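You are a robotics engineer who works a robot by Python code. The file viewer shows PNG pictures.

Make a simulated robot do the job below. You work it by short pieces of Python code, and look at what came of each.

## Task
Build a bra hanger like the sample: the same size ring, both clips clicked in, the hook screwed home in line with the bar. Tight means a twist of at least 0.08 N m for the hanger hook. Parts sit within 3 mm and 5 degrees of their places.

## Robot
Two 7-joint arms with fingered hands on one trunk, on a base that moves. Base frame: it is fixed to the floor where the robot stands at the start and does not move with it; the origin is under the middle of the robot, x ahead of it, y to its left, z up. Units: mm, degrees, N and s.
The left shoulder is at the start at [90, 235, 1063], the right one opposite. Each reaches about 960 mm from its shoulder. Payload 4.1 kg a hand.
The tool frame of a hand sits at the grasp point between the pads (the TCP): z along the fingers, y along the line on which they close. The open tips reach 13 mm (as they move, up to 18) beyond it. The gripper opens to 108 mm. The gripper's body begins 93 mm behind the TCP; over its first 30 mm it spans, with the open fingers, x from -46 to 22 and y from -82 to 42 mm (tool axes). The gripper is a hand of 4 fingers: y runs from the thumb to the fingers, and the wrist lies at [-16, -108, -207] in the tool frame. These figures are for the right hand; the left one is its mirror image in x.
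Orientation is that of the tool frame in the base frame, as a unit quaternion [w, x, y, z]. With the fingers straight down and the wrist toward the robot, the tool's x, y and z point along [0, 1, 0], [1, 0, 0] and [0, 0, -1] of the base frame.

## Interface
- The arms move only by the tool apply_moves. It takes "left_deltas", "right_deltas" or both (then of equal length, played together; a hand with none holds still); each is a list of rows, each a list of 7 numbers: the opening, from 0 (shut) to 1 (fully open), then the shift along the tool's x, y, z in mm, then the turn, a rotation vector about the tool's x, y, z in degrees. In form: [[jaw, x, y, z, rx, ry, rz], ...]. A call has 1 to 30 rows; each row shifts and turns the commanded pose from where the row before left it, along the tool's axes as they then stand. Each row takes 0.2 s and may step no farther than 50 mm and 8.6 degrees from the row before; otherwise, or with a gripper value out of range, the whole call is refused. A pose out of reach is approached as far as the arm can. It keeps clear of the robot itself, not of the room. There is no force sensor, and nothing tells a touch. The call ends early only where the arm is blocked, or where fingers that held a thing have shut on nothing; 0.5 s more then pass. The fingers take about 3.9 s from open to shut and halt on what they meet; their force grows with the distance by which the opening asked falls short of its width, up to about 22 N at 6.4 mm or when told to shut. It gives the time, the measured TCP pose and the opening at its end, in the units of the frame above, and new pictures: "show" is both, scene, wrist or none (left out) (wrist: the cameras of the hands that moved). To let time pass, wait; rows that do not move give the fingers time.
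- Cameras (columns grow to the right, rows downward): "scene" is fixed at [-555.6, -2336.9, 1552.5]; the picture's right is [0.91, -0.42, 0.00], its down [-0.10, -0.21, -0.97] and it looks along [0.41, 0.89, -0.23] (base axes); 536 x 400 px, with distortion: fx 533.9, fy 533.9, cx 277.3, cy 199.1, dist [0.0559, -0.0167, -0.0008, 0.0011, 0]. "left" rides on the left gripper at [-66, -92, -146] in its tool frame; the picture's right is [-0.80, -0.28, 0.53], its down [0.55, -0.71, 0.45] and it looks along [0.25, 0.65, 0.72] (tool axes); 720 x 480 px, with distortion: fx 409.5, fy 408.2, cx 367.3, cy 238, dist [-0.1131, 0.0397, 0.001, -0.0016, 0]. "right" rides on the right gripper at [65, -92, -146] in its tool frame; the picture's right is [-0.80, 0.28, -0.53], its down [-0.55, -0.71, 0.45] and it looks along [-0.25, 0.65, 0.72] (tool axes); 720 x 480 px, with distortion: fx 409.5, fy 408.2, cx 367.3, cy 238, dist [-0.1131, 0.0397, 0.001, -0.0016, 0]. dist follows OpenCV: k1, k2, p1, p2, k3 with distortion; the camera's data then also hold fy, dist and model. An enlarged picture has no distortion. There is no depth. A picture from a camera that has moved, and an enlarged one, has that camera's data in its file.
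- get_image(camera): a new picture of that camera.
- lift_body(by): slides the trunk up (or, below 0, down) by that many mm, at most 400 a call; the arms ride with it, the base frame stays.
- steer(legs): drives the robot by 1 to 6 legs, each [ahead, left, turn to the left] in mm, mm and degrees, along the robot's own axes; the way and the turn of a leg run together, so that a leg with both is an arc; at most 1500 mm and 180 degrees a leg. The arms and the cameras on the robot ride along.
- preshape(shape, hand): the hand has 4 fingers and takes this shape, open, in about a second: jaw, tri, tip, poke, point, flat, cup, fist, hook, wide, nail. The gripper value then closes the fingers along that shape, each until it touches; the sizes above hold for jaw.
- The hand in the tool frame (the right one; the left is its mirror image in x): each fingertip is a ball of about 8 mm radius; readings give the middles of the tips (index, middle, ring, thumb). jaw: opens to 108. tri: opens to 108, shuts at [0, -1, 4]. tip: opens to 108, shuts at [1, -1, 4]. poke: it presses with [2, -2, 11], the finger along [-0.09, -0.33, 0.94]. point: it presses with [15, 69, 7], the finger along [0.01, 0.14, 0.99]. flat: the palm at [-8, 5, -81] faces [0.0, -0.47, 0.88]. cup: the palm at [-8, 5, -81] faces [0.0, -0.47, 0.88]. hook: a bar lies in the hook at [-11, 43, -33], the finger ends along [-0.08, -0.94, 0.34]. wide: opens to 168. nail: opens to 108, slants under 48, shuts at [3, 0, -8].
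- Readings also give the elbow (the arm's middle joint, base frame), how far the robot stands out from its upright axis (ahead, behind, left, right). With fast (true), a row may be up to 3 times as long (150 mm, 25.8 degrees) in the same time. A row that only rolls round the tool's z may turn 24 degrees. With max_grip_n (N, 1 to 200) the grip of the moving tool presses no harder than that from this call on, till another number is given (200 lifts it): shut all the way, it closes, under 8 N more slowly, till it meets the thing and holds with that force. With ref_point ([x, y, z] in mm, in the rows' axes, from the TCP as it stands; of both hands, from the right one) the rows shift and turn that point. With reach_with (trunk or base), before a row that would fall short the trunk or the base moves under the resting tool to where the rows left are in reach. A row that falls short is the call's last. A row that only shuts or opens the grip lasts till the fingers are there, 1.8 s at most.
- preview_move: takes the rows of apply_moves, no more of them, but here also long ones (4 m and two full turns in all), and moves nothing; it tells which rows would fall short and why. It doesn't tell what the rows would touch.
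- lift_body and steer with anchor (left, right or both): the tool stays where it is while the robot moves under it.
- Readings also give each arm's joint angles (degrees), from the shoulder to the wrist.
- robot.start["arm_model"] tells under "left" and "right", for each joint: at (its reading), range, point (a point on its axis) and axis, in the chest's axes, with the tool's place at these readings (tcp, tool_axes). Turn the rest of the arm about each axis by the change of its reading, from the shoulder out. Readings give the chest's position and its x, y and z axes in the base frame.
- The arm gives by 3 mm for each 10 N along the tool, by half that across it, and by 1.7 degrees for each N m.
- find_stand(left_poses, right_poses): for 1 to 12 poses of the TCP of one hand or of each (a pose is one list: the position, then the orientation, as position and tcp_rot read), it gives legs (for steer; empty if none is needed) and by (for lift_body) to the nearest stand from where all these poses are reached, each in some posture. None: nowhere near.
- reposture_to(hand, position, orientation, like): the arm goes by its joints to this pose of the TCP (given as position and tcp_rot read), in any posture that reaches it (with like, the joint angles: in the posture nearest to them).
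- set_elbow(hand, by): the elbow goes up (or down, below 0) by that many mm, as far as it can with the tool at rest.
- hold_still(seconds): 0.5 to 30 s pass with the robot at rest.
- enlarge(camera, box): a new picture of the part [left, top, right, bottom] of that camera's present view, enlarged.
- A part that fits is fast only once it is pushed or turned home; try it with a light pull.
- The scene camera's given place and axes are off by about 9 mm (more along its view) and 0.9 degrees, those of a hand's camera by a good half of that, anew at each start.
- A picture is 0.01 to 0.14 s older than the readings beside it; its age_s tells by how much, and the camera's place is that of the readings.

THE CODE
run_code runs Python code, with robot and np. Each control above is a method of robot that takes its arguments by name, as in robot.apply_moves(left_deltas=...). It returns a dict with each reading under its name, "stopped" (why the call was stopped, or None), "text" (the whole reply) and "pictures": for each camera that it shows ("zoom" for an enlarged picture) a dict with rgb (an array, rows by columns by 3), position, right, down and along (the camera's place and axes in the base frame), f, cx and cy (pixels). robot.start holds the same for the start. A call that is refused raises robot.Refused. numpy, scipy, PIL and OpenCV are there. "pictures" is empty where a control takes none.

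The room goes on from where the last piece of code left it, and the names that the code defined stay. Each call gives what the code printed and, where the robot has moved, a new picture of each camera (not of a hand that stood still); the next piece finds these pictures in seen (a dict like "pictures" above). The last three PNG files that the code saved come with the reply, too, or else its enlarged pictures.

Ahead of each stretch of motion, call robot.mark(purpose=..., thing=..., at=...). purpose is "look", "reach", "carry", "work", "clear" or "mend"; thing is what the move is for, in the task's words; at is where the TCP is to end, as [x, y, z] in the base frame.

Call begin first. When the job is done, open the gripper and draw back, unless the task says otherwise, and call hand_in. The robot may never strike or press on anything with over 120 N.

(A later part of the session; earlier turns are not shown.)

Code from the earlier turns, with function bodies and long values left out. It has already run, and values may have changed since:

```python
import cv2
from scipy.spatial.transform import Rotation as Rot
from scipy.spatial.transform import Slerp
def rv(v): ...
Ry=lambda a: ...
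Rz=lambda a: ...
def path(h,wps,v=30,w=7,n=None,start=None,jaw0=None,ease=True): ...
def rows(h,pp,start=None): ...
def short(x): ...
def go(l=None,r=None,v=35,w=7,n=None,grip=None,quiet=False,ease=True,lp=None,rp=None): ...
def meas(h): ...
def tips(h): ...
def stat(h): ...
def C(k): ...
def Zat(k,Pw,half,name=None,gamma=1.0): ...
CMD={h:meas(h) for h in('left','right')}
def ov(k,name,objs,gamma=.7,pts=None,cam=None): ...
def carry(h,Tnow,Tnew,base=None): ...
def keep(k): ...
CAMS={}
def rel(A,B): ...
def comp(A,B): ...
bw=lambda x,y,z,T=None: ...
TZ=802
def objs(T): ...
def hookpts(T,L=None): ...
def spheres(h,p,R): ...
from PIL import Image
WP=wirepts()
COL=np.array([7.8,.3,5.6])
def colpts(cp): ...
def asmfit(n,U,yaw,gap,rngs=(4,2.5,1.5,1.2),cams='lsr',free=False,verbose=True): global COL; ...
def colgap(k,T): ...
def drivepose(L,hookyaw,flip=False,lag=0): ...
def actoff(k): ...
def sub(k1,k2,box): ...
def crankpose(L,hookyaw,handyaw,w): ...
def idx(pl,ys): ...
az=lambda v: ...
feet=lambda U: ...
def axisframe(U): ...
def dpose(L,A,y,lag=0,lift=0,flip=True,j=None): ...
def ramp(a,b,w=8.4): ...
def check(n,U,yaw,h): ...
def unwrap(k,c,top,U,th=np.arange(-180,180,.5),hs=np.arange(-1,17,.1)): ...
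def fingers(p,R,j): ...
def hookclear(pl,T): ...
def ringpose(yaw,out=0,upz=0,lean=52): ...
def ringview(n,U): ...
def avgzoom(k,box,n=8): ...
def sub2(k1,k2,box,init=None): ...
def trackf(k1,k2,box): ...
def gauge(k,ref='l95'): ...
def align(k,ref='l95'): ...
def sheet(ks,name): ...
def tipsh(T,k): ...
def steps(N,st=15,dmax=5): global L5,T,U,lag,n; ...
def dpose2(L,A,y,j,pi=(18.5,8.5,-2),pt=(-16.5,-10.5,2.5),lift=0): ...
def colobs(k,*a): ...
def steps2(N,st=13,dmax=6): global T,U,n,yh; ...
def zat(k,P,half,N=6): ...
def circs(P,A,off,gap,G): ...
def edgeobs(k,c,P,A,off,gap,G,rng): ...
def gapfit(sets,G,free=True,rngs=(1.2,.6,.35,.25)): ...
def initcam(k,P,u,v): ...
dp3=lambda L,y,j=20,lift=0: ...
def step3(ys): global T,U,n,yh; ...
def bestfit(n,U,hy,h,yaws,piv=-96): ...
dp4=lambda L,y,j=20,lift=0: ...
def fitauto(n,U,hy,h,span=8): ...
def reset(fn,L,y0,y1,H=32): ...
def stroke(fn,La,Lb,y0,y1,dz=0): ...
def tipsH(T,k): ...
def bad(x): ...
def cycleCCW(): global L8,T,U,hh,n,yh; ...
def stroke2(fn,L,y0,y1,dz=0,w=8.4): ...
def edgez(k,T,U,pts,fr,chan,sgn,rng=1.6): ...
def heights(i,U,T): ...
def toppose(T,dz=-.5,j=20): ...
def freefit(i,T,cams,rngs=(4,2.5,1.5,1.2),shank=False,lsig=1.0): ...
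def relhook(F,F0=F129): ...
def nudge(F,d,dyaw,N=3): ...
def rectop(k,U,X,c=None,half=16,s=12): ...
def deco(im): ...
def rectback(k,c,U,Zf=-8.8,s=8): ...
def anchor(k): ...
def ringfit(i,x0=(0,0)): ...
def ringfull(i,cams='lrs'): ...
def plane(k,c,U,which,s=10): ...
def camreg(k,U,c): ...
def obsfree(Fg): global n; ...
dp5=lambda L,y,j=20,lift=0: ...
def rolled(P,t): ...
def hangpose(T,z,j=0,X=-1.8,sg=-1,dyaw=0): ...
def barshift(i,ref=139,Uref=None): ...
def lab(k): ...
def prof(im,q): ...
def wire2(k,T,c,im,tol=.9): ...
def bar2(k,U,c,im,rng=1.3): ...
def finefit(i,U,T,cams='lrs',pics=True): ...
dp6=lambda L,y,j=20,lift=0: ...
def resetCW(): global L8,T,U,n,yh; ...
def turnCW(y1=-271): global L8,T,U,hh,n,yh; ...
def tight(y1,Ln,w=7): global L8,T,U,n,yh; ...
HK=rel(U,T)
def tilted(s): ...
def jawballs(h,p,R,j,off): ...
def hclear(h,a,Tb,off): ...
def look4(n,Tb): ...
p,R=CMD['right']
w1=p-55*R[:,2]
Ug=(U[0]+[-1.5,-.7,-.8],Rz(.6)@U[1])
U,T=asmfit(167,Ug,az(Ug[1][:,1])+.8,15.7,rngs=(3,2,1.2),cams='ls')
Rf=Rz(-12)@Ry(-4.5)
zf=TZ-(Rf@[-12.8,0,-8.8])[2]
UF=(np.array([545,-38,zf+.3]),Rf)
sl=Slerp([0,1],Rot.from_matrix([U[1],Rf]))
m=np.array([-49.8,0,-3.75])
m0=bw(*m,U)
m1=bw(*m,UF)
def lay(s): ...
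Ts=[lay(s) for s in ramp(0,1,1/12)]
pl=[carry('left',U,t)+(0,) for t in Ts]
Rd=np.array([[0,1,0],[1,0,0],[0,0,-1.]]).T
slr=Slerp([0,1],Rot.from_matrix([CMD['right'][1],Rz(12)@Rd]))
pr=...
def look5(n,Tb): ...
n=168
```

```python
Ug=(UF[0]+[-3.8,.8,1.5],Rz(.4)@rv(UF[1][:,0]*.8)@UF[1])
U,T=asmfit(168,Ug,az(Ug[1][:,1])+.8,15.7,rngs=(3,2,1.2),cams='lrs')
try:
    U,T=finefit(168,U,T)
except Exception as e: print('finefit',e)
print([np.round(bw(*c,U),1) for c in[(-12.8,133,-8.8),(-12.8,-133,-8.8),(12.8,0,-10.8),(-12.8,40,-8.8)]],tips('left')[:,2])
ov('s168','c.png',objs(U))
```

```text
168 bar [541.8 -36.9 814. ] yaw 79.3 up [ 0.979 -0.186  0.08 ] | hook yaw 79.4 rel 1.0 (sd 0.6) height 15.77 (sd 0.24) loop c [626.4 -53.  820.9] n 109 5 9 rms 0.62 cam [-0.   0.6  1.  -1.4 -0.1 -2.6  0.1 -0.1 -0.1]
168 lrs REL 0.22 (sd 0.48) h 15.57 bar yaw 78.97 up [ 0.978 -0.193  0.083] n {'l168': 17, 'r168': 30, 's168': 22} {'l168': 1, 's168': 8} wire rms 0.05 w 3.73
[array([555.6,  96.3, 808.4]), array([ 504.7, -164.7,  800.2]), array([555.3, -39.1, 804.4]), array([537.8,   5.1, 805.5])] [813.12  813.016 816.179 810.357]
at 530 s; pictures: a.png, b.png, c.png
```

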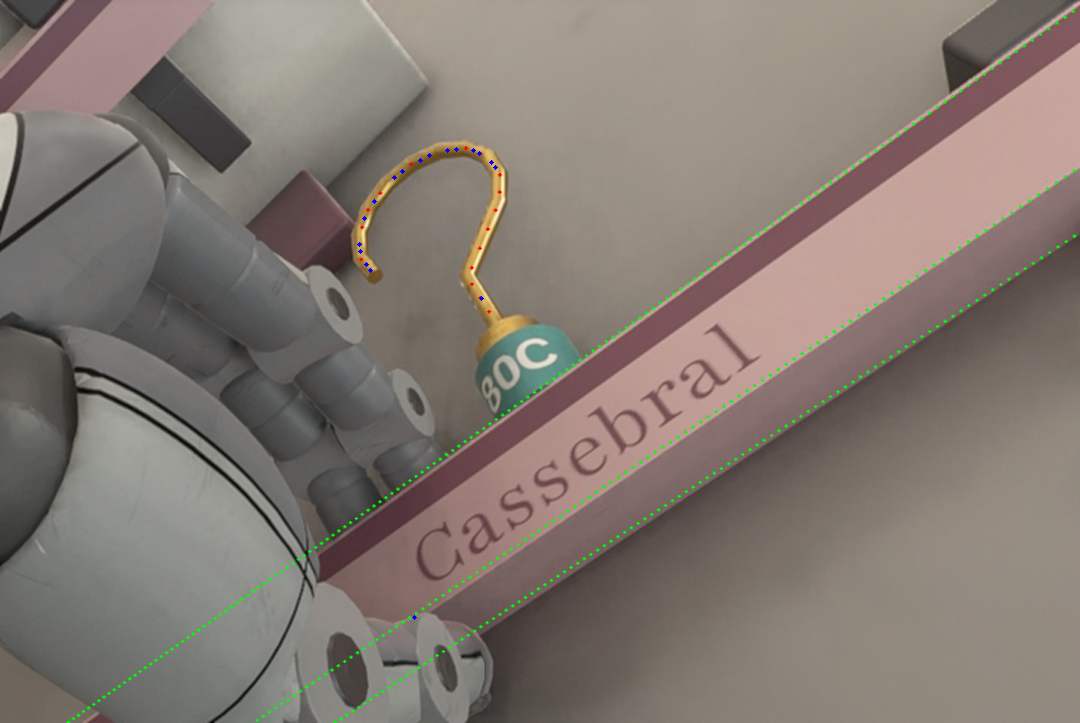

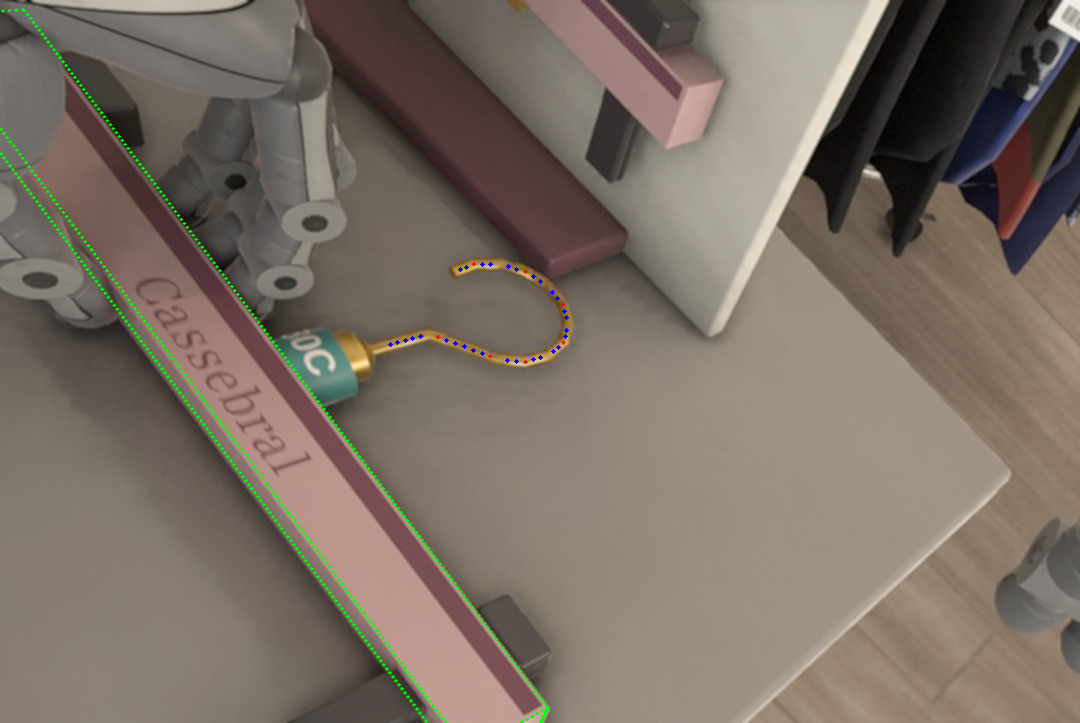

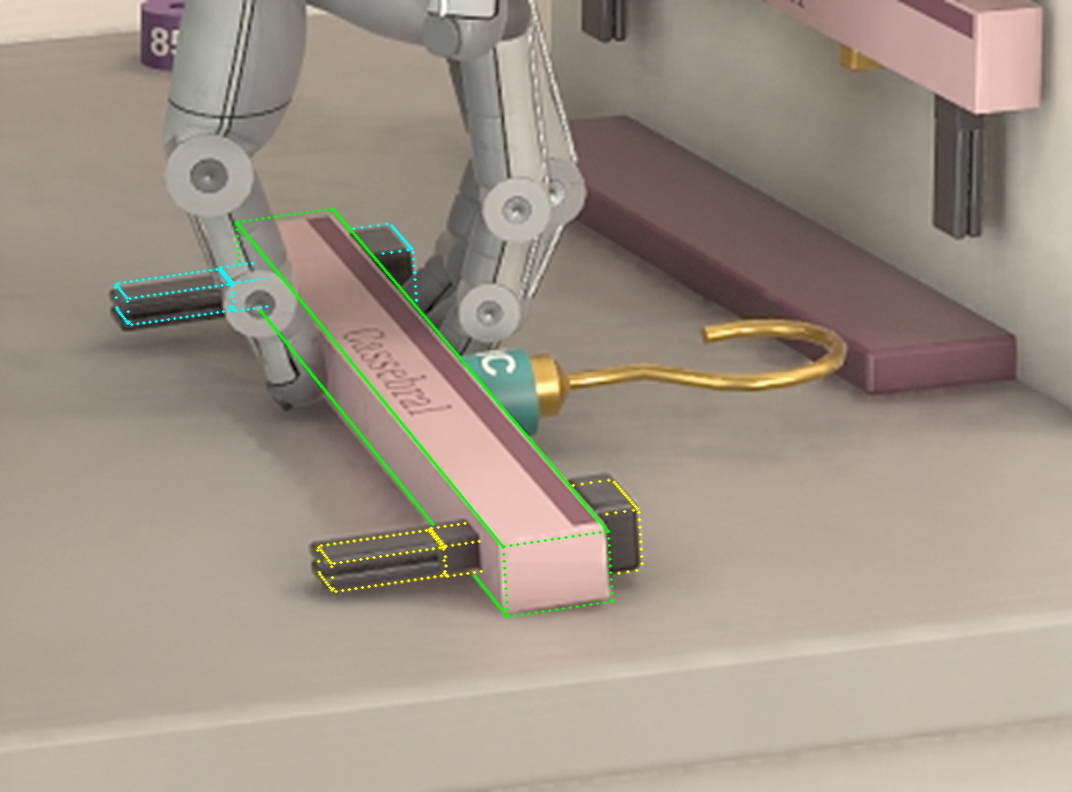

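```python
p,R=CMD['left'];R1=rv(U[1][:,0]*-1.1)@R;p1=p+[0,0,-2.2]
robot.mark(purpose='carry',thing='bra hanger',at=[float(v) for v in p1])
x=go(lp=[((p+p1)/2,rv(U[1][:,0]*-.55)@R,0),(p1,R1,0)])
if not bad(x):
    end=np.array([465,70,965.])
    robot.mark(purpose='clear',thing='bra hanger',at=[float(v) for v in end])
    pl=[(p1,R1,50/108)]+path('left',[(p1+[-2,1,42],R1,54/108,12),(np.array([525,28,915.]),R1,78/108,22),(end,R1,1.0,24)],start=(p1,R1),jaw0=50/108)
    pv=robot.preview_move(left_deltas=rows('left',pl));print(short(pv))
    if 'every row' in pv['text']: x=go(lp=pl)
Ug=(np.array([541.6,-37,811.8]),Rz(-11.2)@Ry(-4.5))
n=169;look5(n,Ug)
```

```text
t 530.8 left pos [553.6   0.4 815.5] err [-0.891  0.304  6.258] rot err [0.24, 0.32, -0.08] w 16.9 
  q [119.8, 22.1, -127.4, 114.5, -141.3, 45.9, -45.0] elbow [432.5, 184.4, 1318.4] chest [3.7, -1.9, 1117.8] 
  tips [[-6.5, 13.2, 3.9], [8.9, 11.7, 4.2], [27.8, 9.8, 0.0], [1.6, -25.0, 2.6]]
every row is in reach
t 535.5 left pos [467.2  69.8 969.3] err [ 2.2 -0.2  4.3] rot err [0.26, -0.09, -0.07] w 102.7 
  q [142.9, 41.6, -128.2, 136.8, -128.5, 41.9, -52.3] elbow [317.5, 272.7, 1457.4] chest [3.8, -1.4, 1117.7] 
  tips [[-9.1, 58.2, 3.6], [10.1, 62.5, 3.3], [28.4, 61.9, -0.3], [7.8, -62.1, 2.4]]
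at 536 s; pictures: scene, left, a.png, b.png, c.png
```

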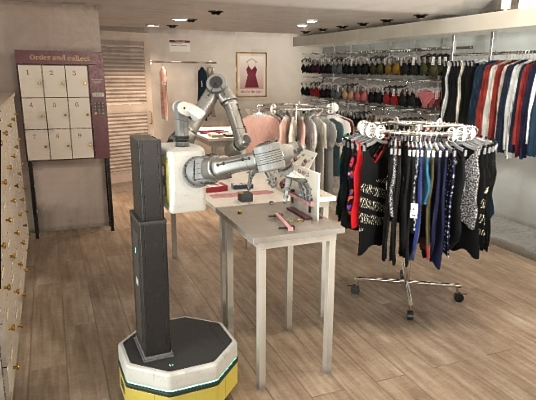

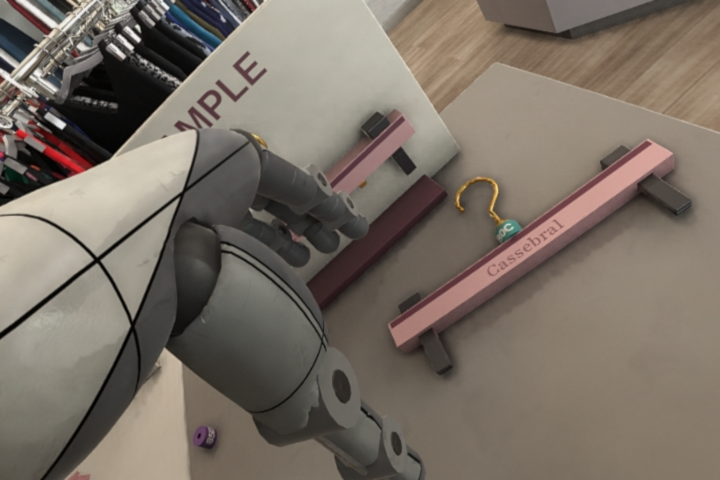

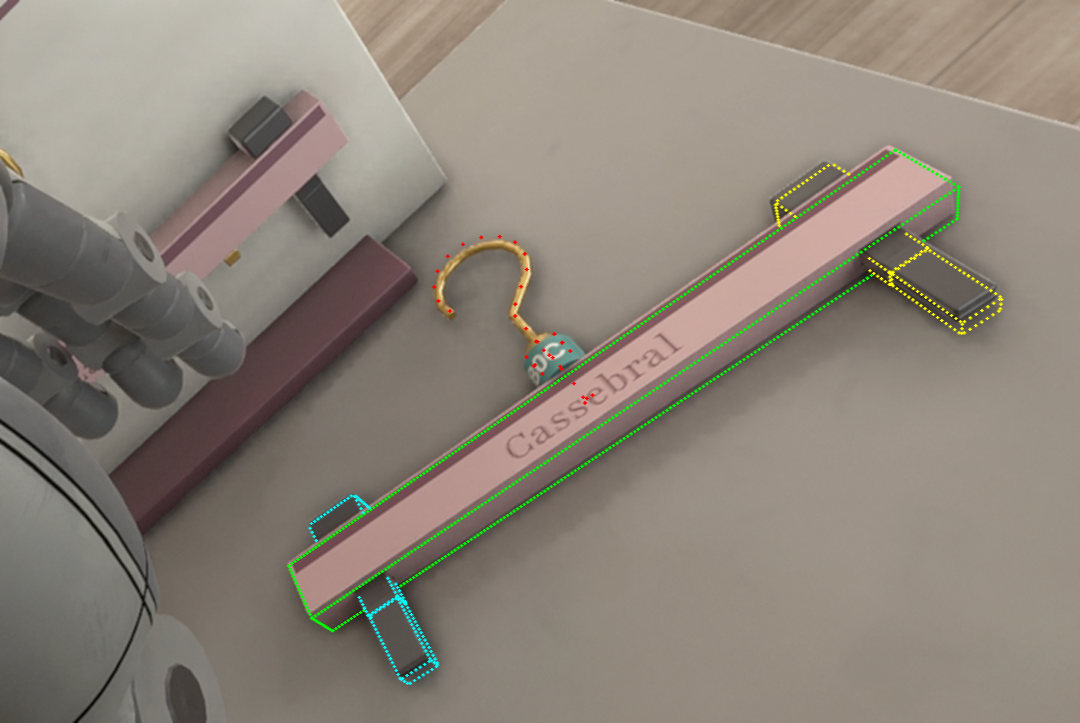

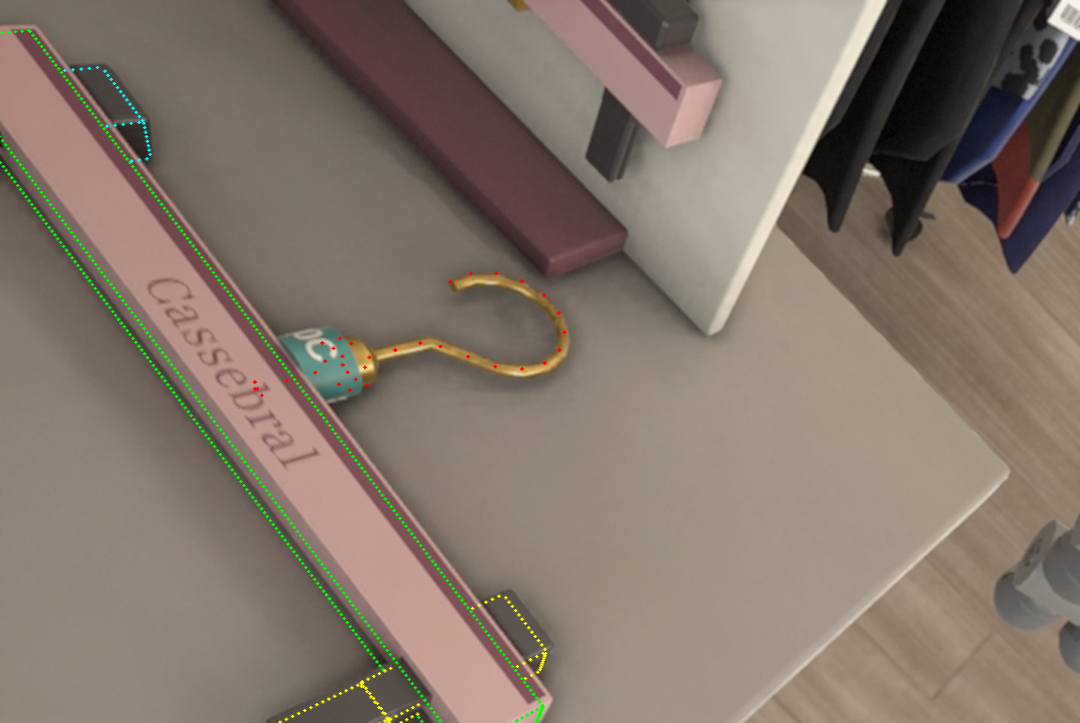

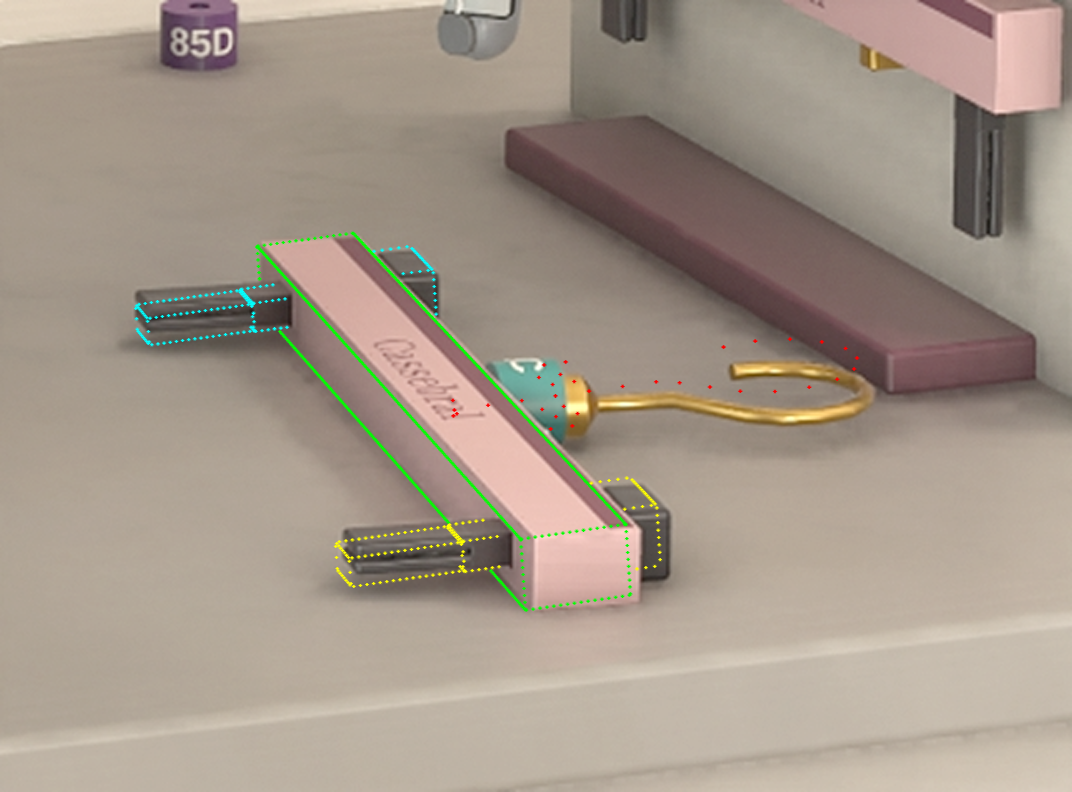

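```python
Ug=(np.array([543.6,-37,810.9]),Rz(-10.6)@Ry(0))
U,T=asmfit(169,Ug,az(Ug[1][:,1])+.8,15.7,rngs=(4,2,1.2),cams='lrs')
try:
    U2,T2=finefit(169,U,T)
except Exception as e: print('finefit',e)
c=bw(22,0,0,U)
Zat('l170',c,60,'a.png',.8);Zat('r170',c,60,'b.png',.8);Zat('s170',c,9,'c.png',.8);
```

```text
169 bar [544.2 -37.  811.3] yaw 79.3 up [ 0.983 -0.186 -0.003] | hook yaw 79.3 rel 1.0 (sd 0.7) height 15.55 (sd 0.24) loop c [628.9 -53.  811. ] n 96 6 9 rms 0.44 cam [-0.8  1.2  0.  -0.4 -0.5 -1.9  0.1 -0.   0. ]
169 lrs REL 1.20 (sd 0.53) h 15.79 bar yaw 79.27 up [ 0.983 -0.186 -0.003] n {'l169': 29, 'r169': 30, 's169': 22} {'r169': 1} wire rms 0.04 w 3.73
at 536 s; pictures: a.png, b.png, c.png
```

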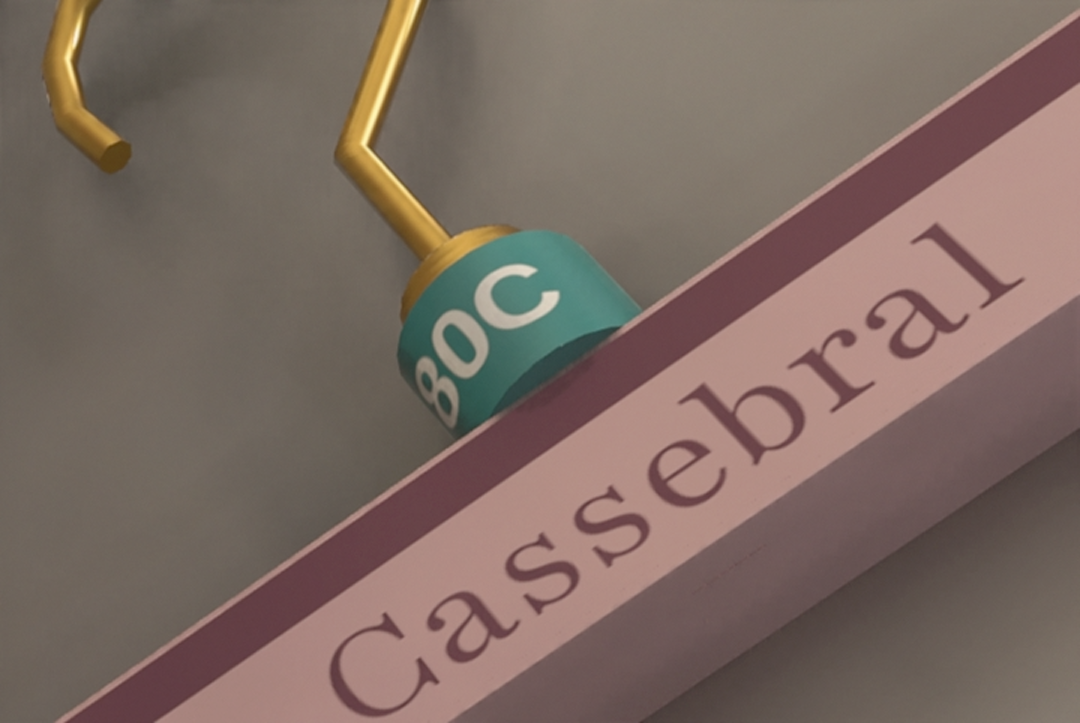

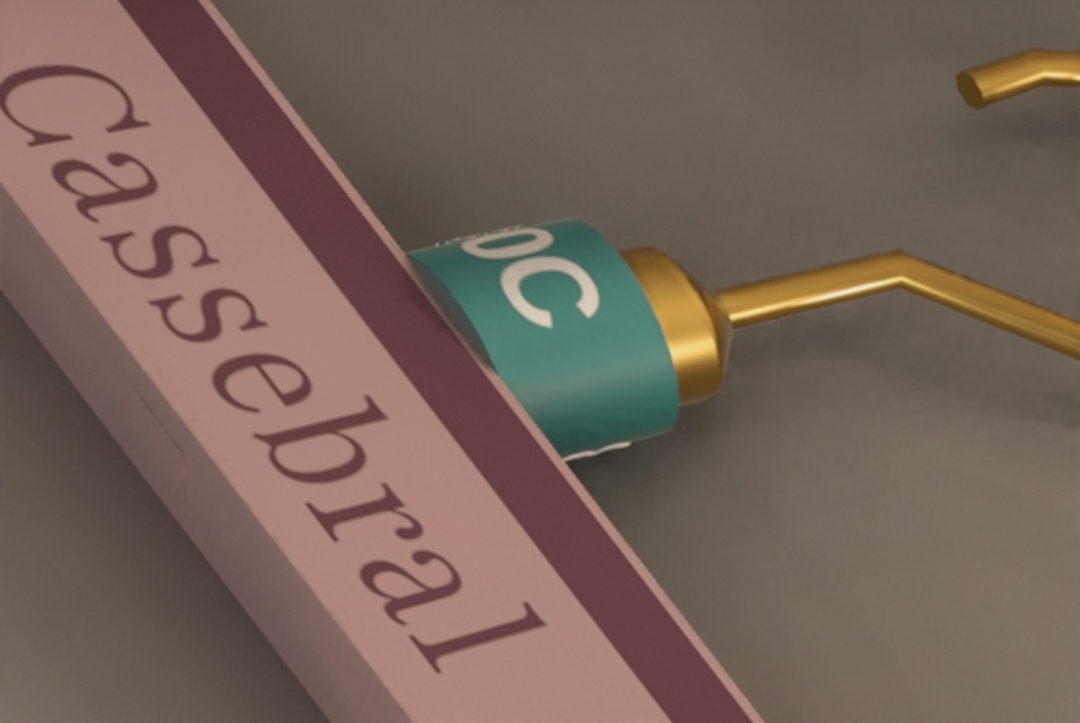

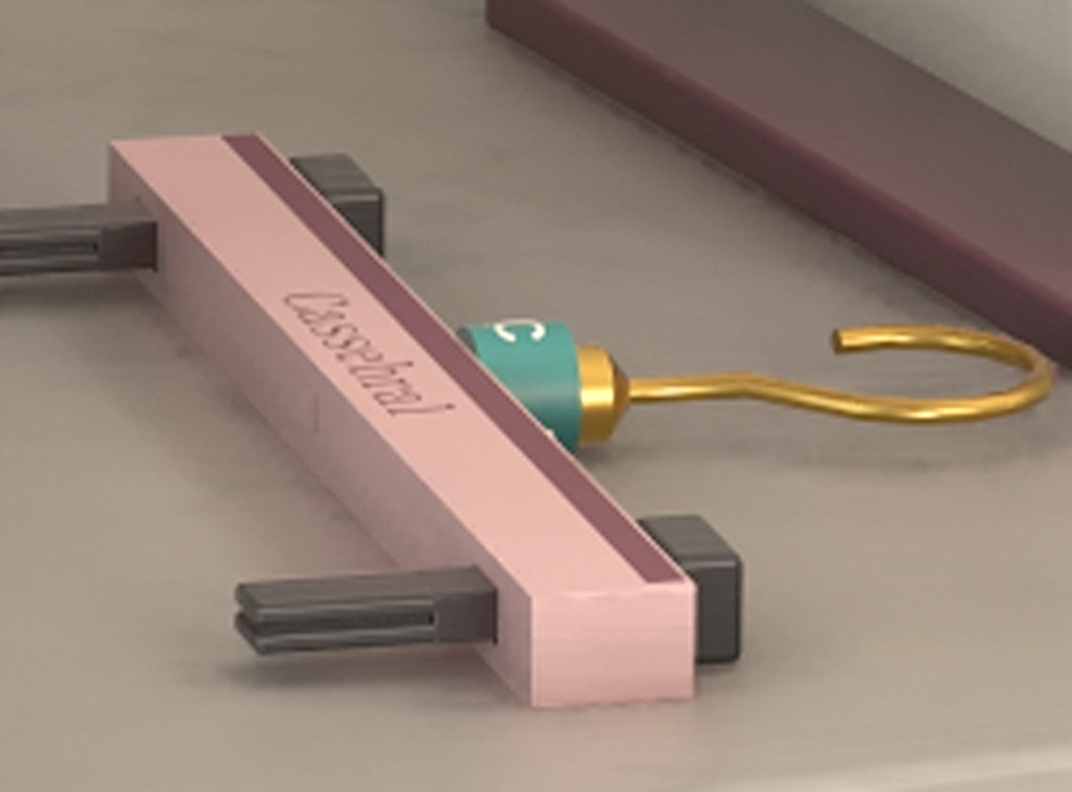

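```python
print(COL)
U,T=U2,T2
cam={c:dict(C(c+'170')) for c in 'lrs'}
for c in 'lrs': cam[c]['position']=CAMS[c+'169']['position']
def ringpts(dy,dz,r=10.8,x0=12.8,h=15.7):
    t=np.linspace(0,2*np.pi,60)
    return np.concatenate([np.c_[np.full(60,x),dy+r*np.cos(t),dz+r*np.sin(t)] for x in(x0,x0+h)])@U[1].T+U[0]
for c,f in zip('lrs',('a.png','b.png','c.png')):
    ov(c+'170',f,[('bar',U)],pts=np.r_[ringpts(0,1.5),WP@T[1].T+T[0],colpts(COL)[:72:2]@T[1].T+T[0]],cam=cam[c])
```

```text
[ 7.627 -0.22   6.717]
at 536 s; pictures: a.png, b.png, c.png
```

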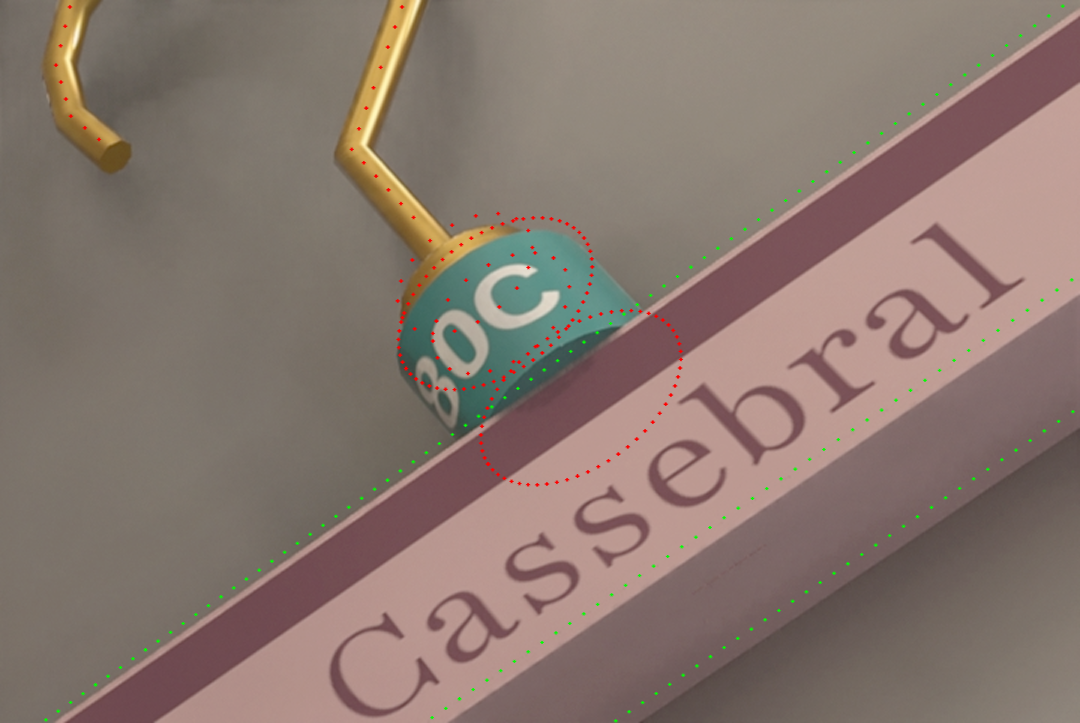

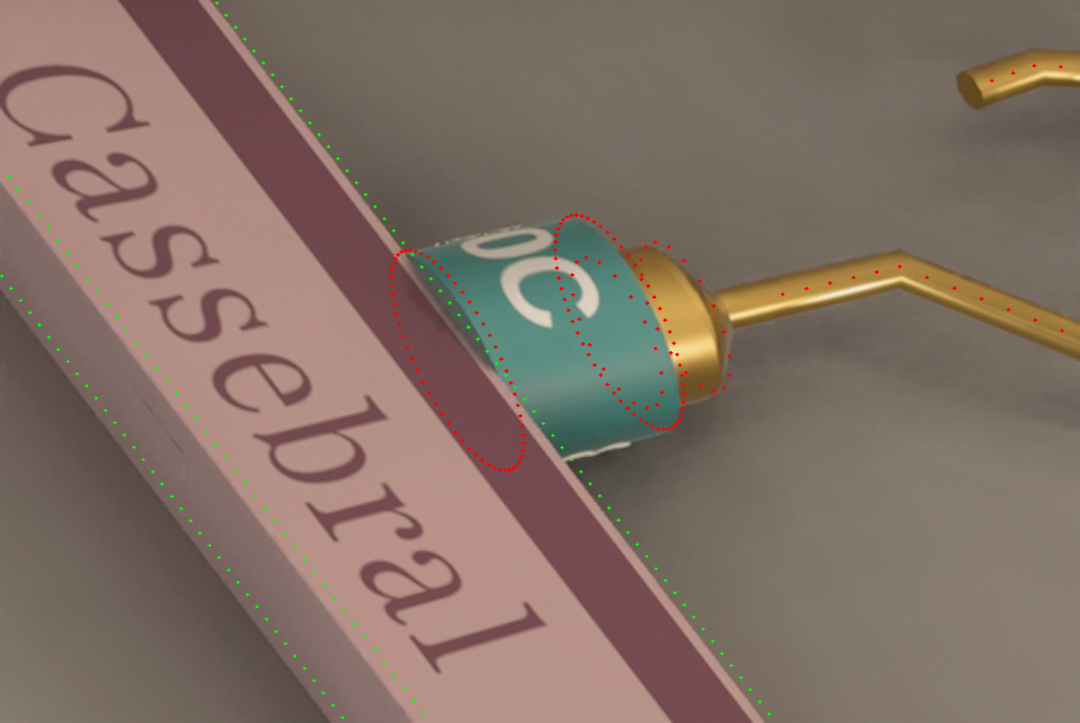

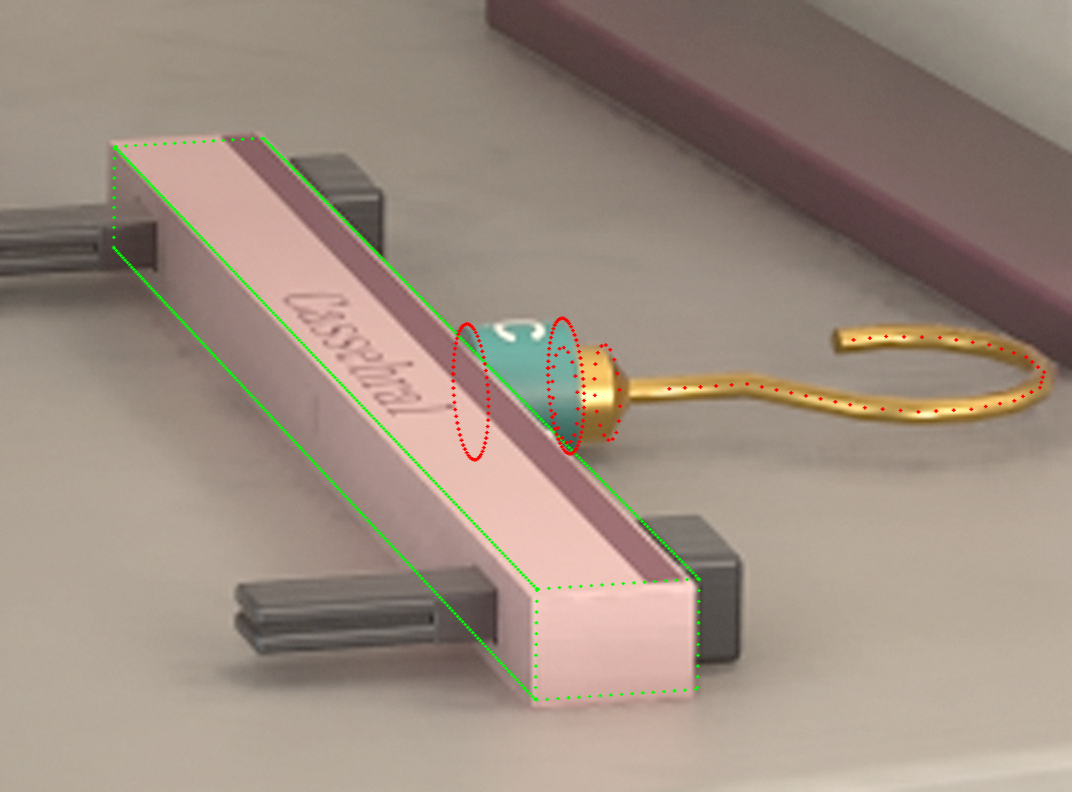

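```python
top=bw(12.8+15.7-.6,0,1.1,U)
Image.fromarray(cv2.resize(np.vstack([unwrap(c+'170',cam[c],top,U) for c in 'lrs']),None,fx=1.4,fy=1.4)).save('a.png')
Zat('s171',np.array([640,60,880.]),48,'b.png',.9)
Zat('r171',np.array([697,81,900.]),170,'c.png',.8);
```

```text
at 536 s; pictures: a.png, b.png, c.png
```

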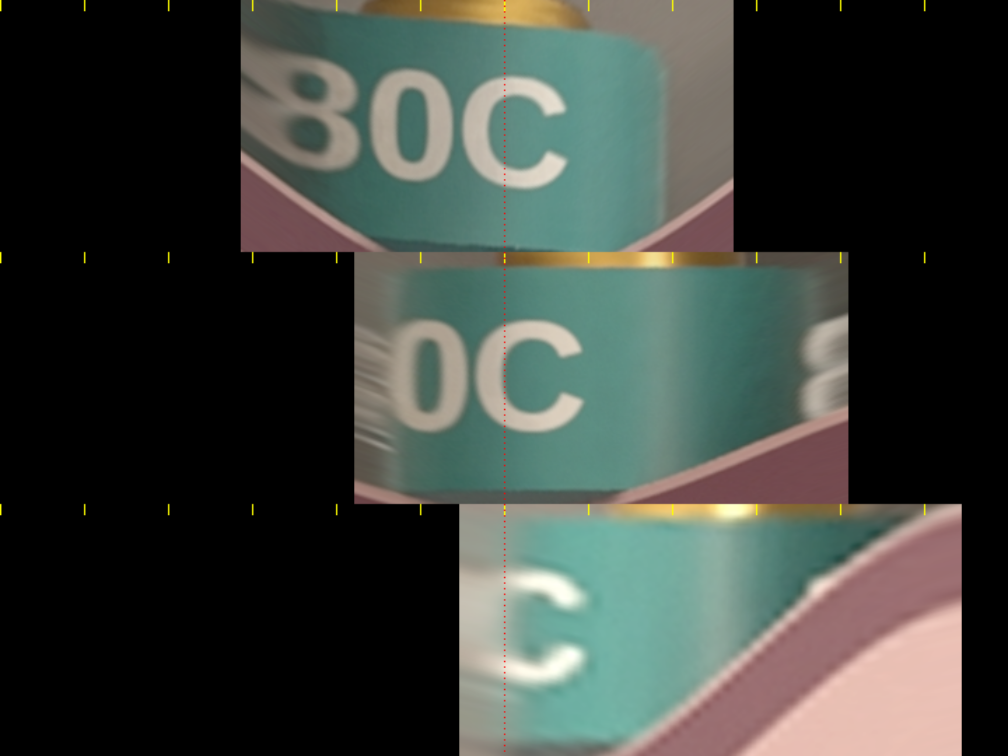

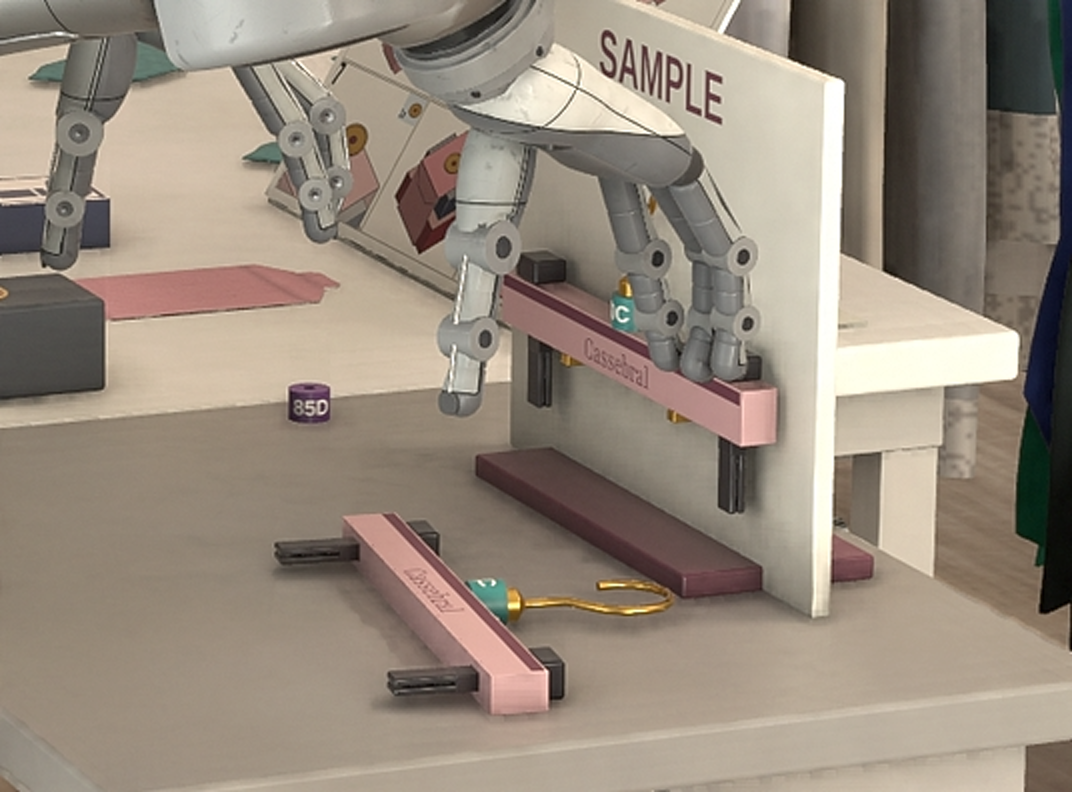

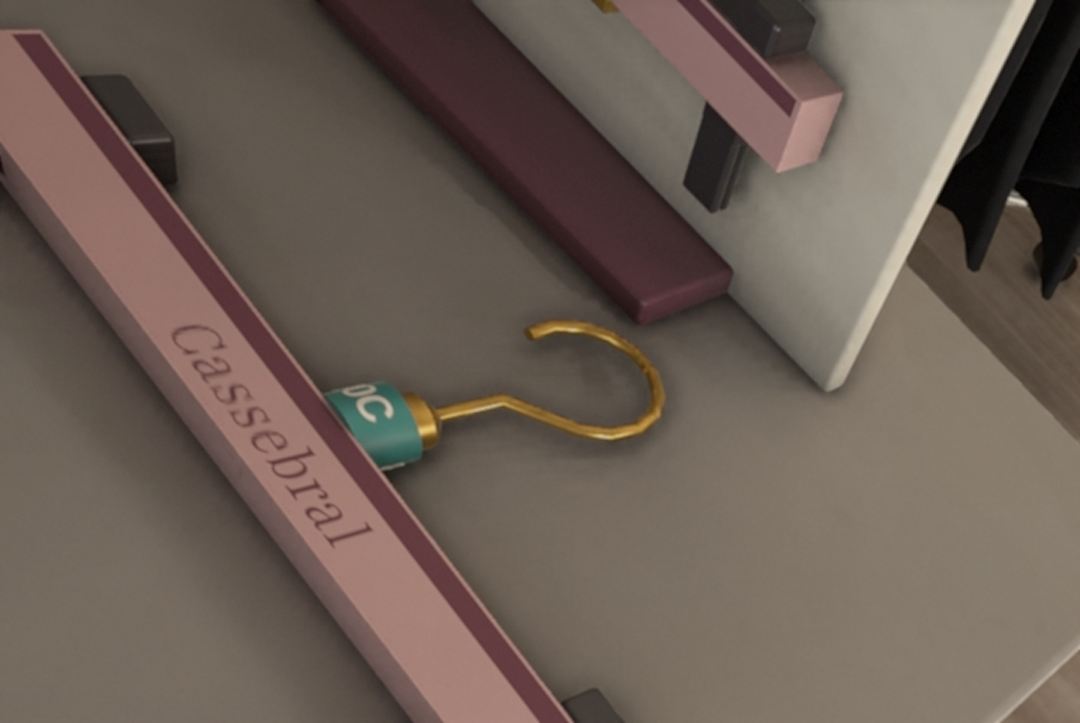

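Request:
hand_in()

```text
Handed in.
```

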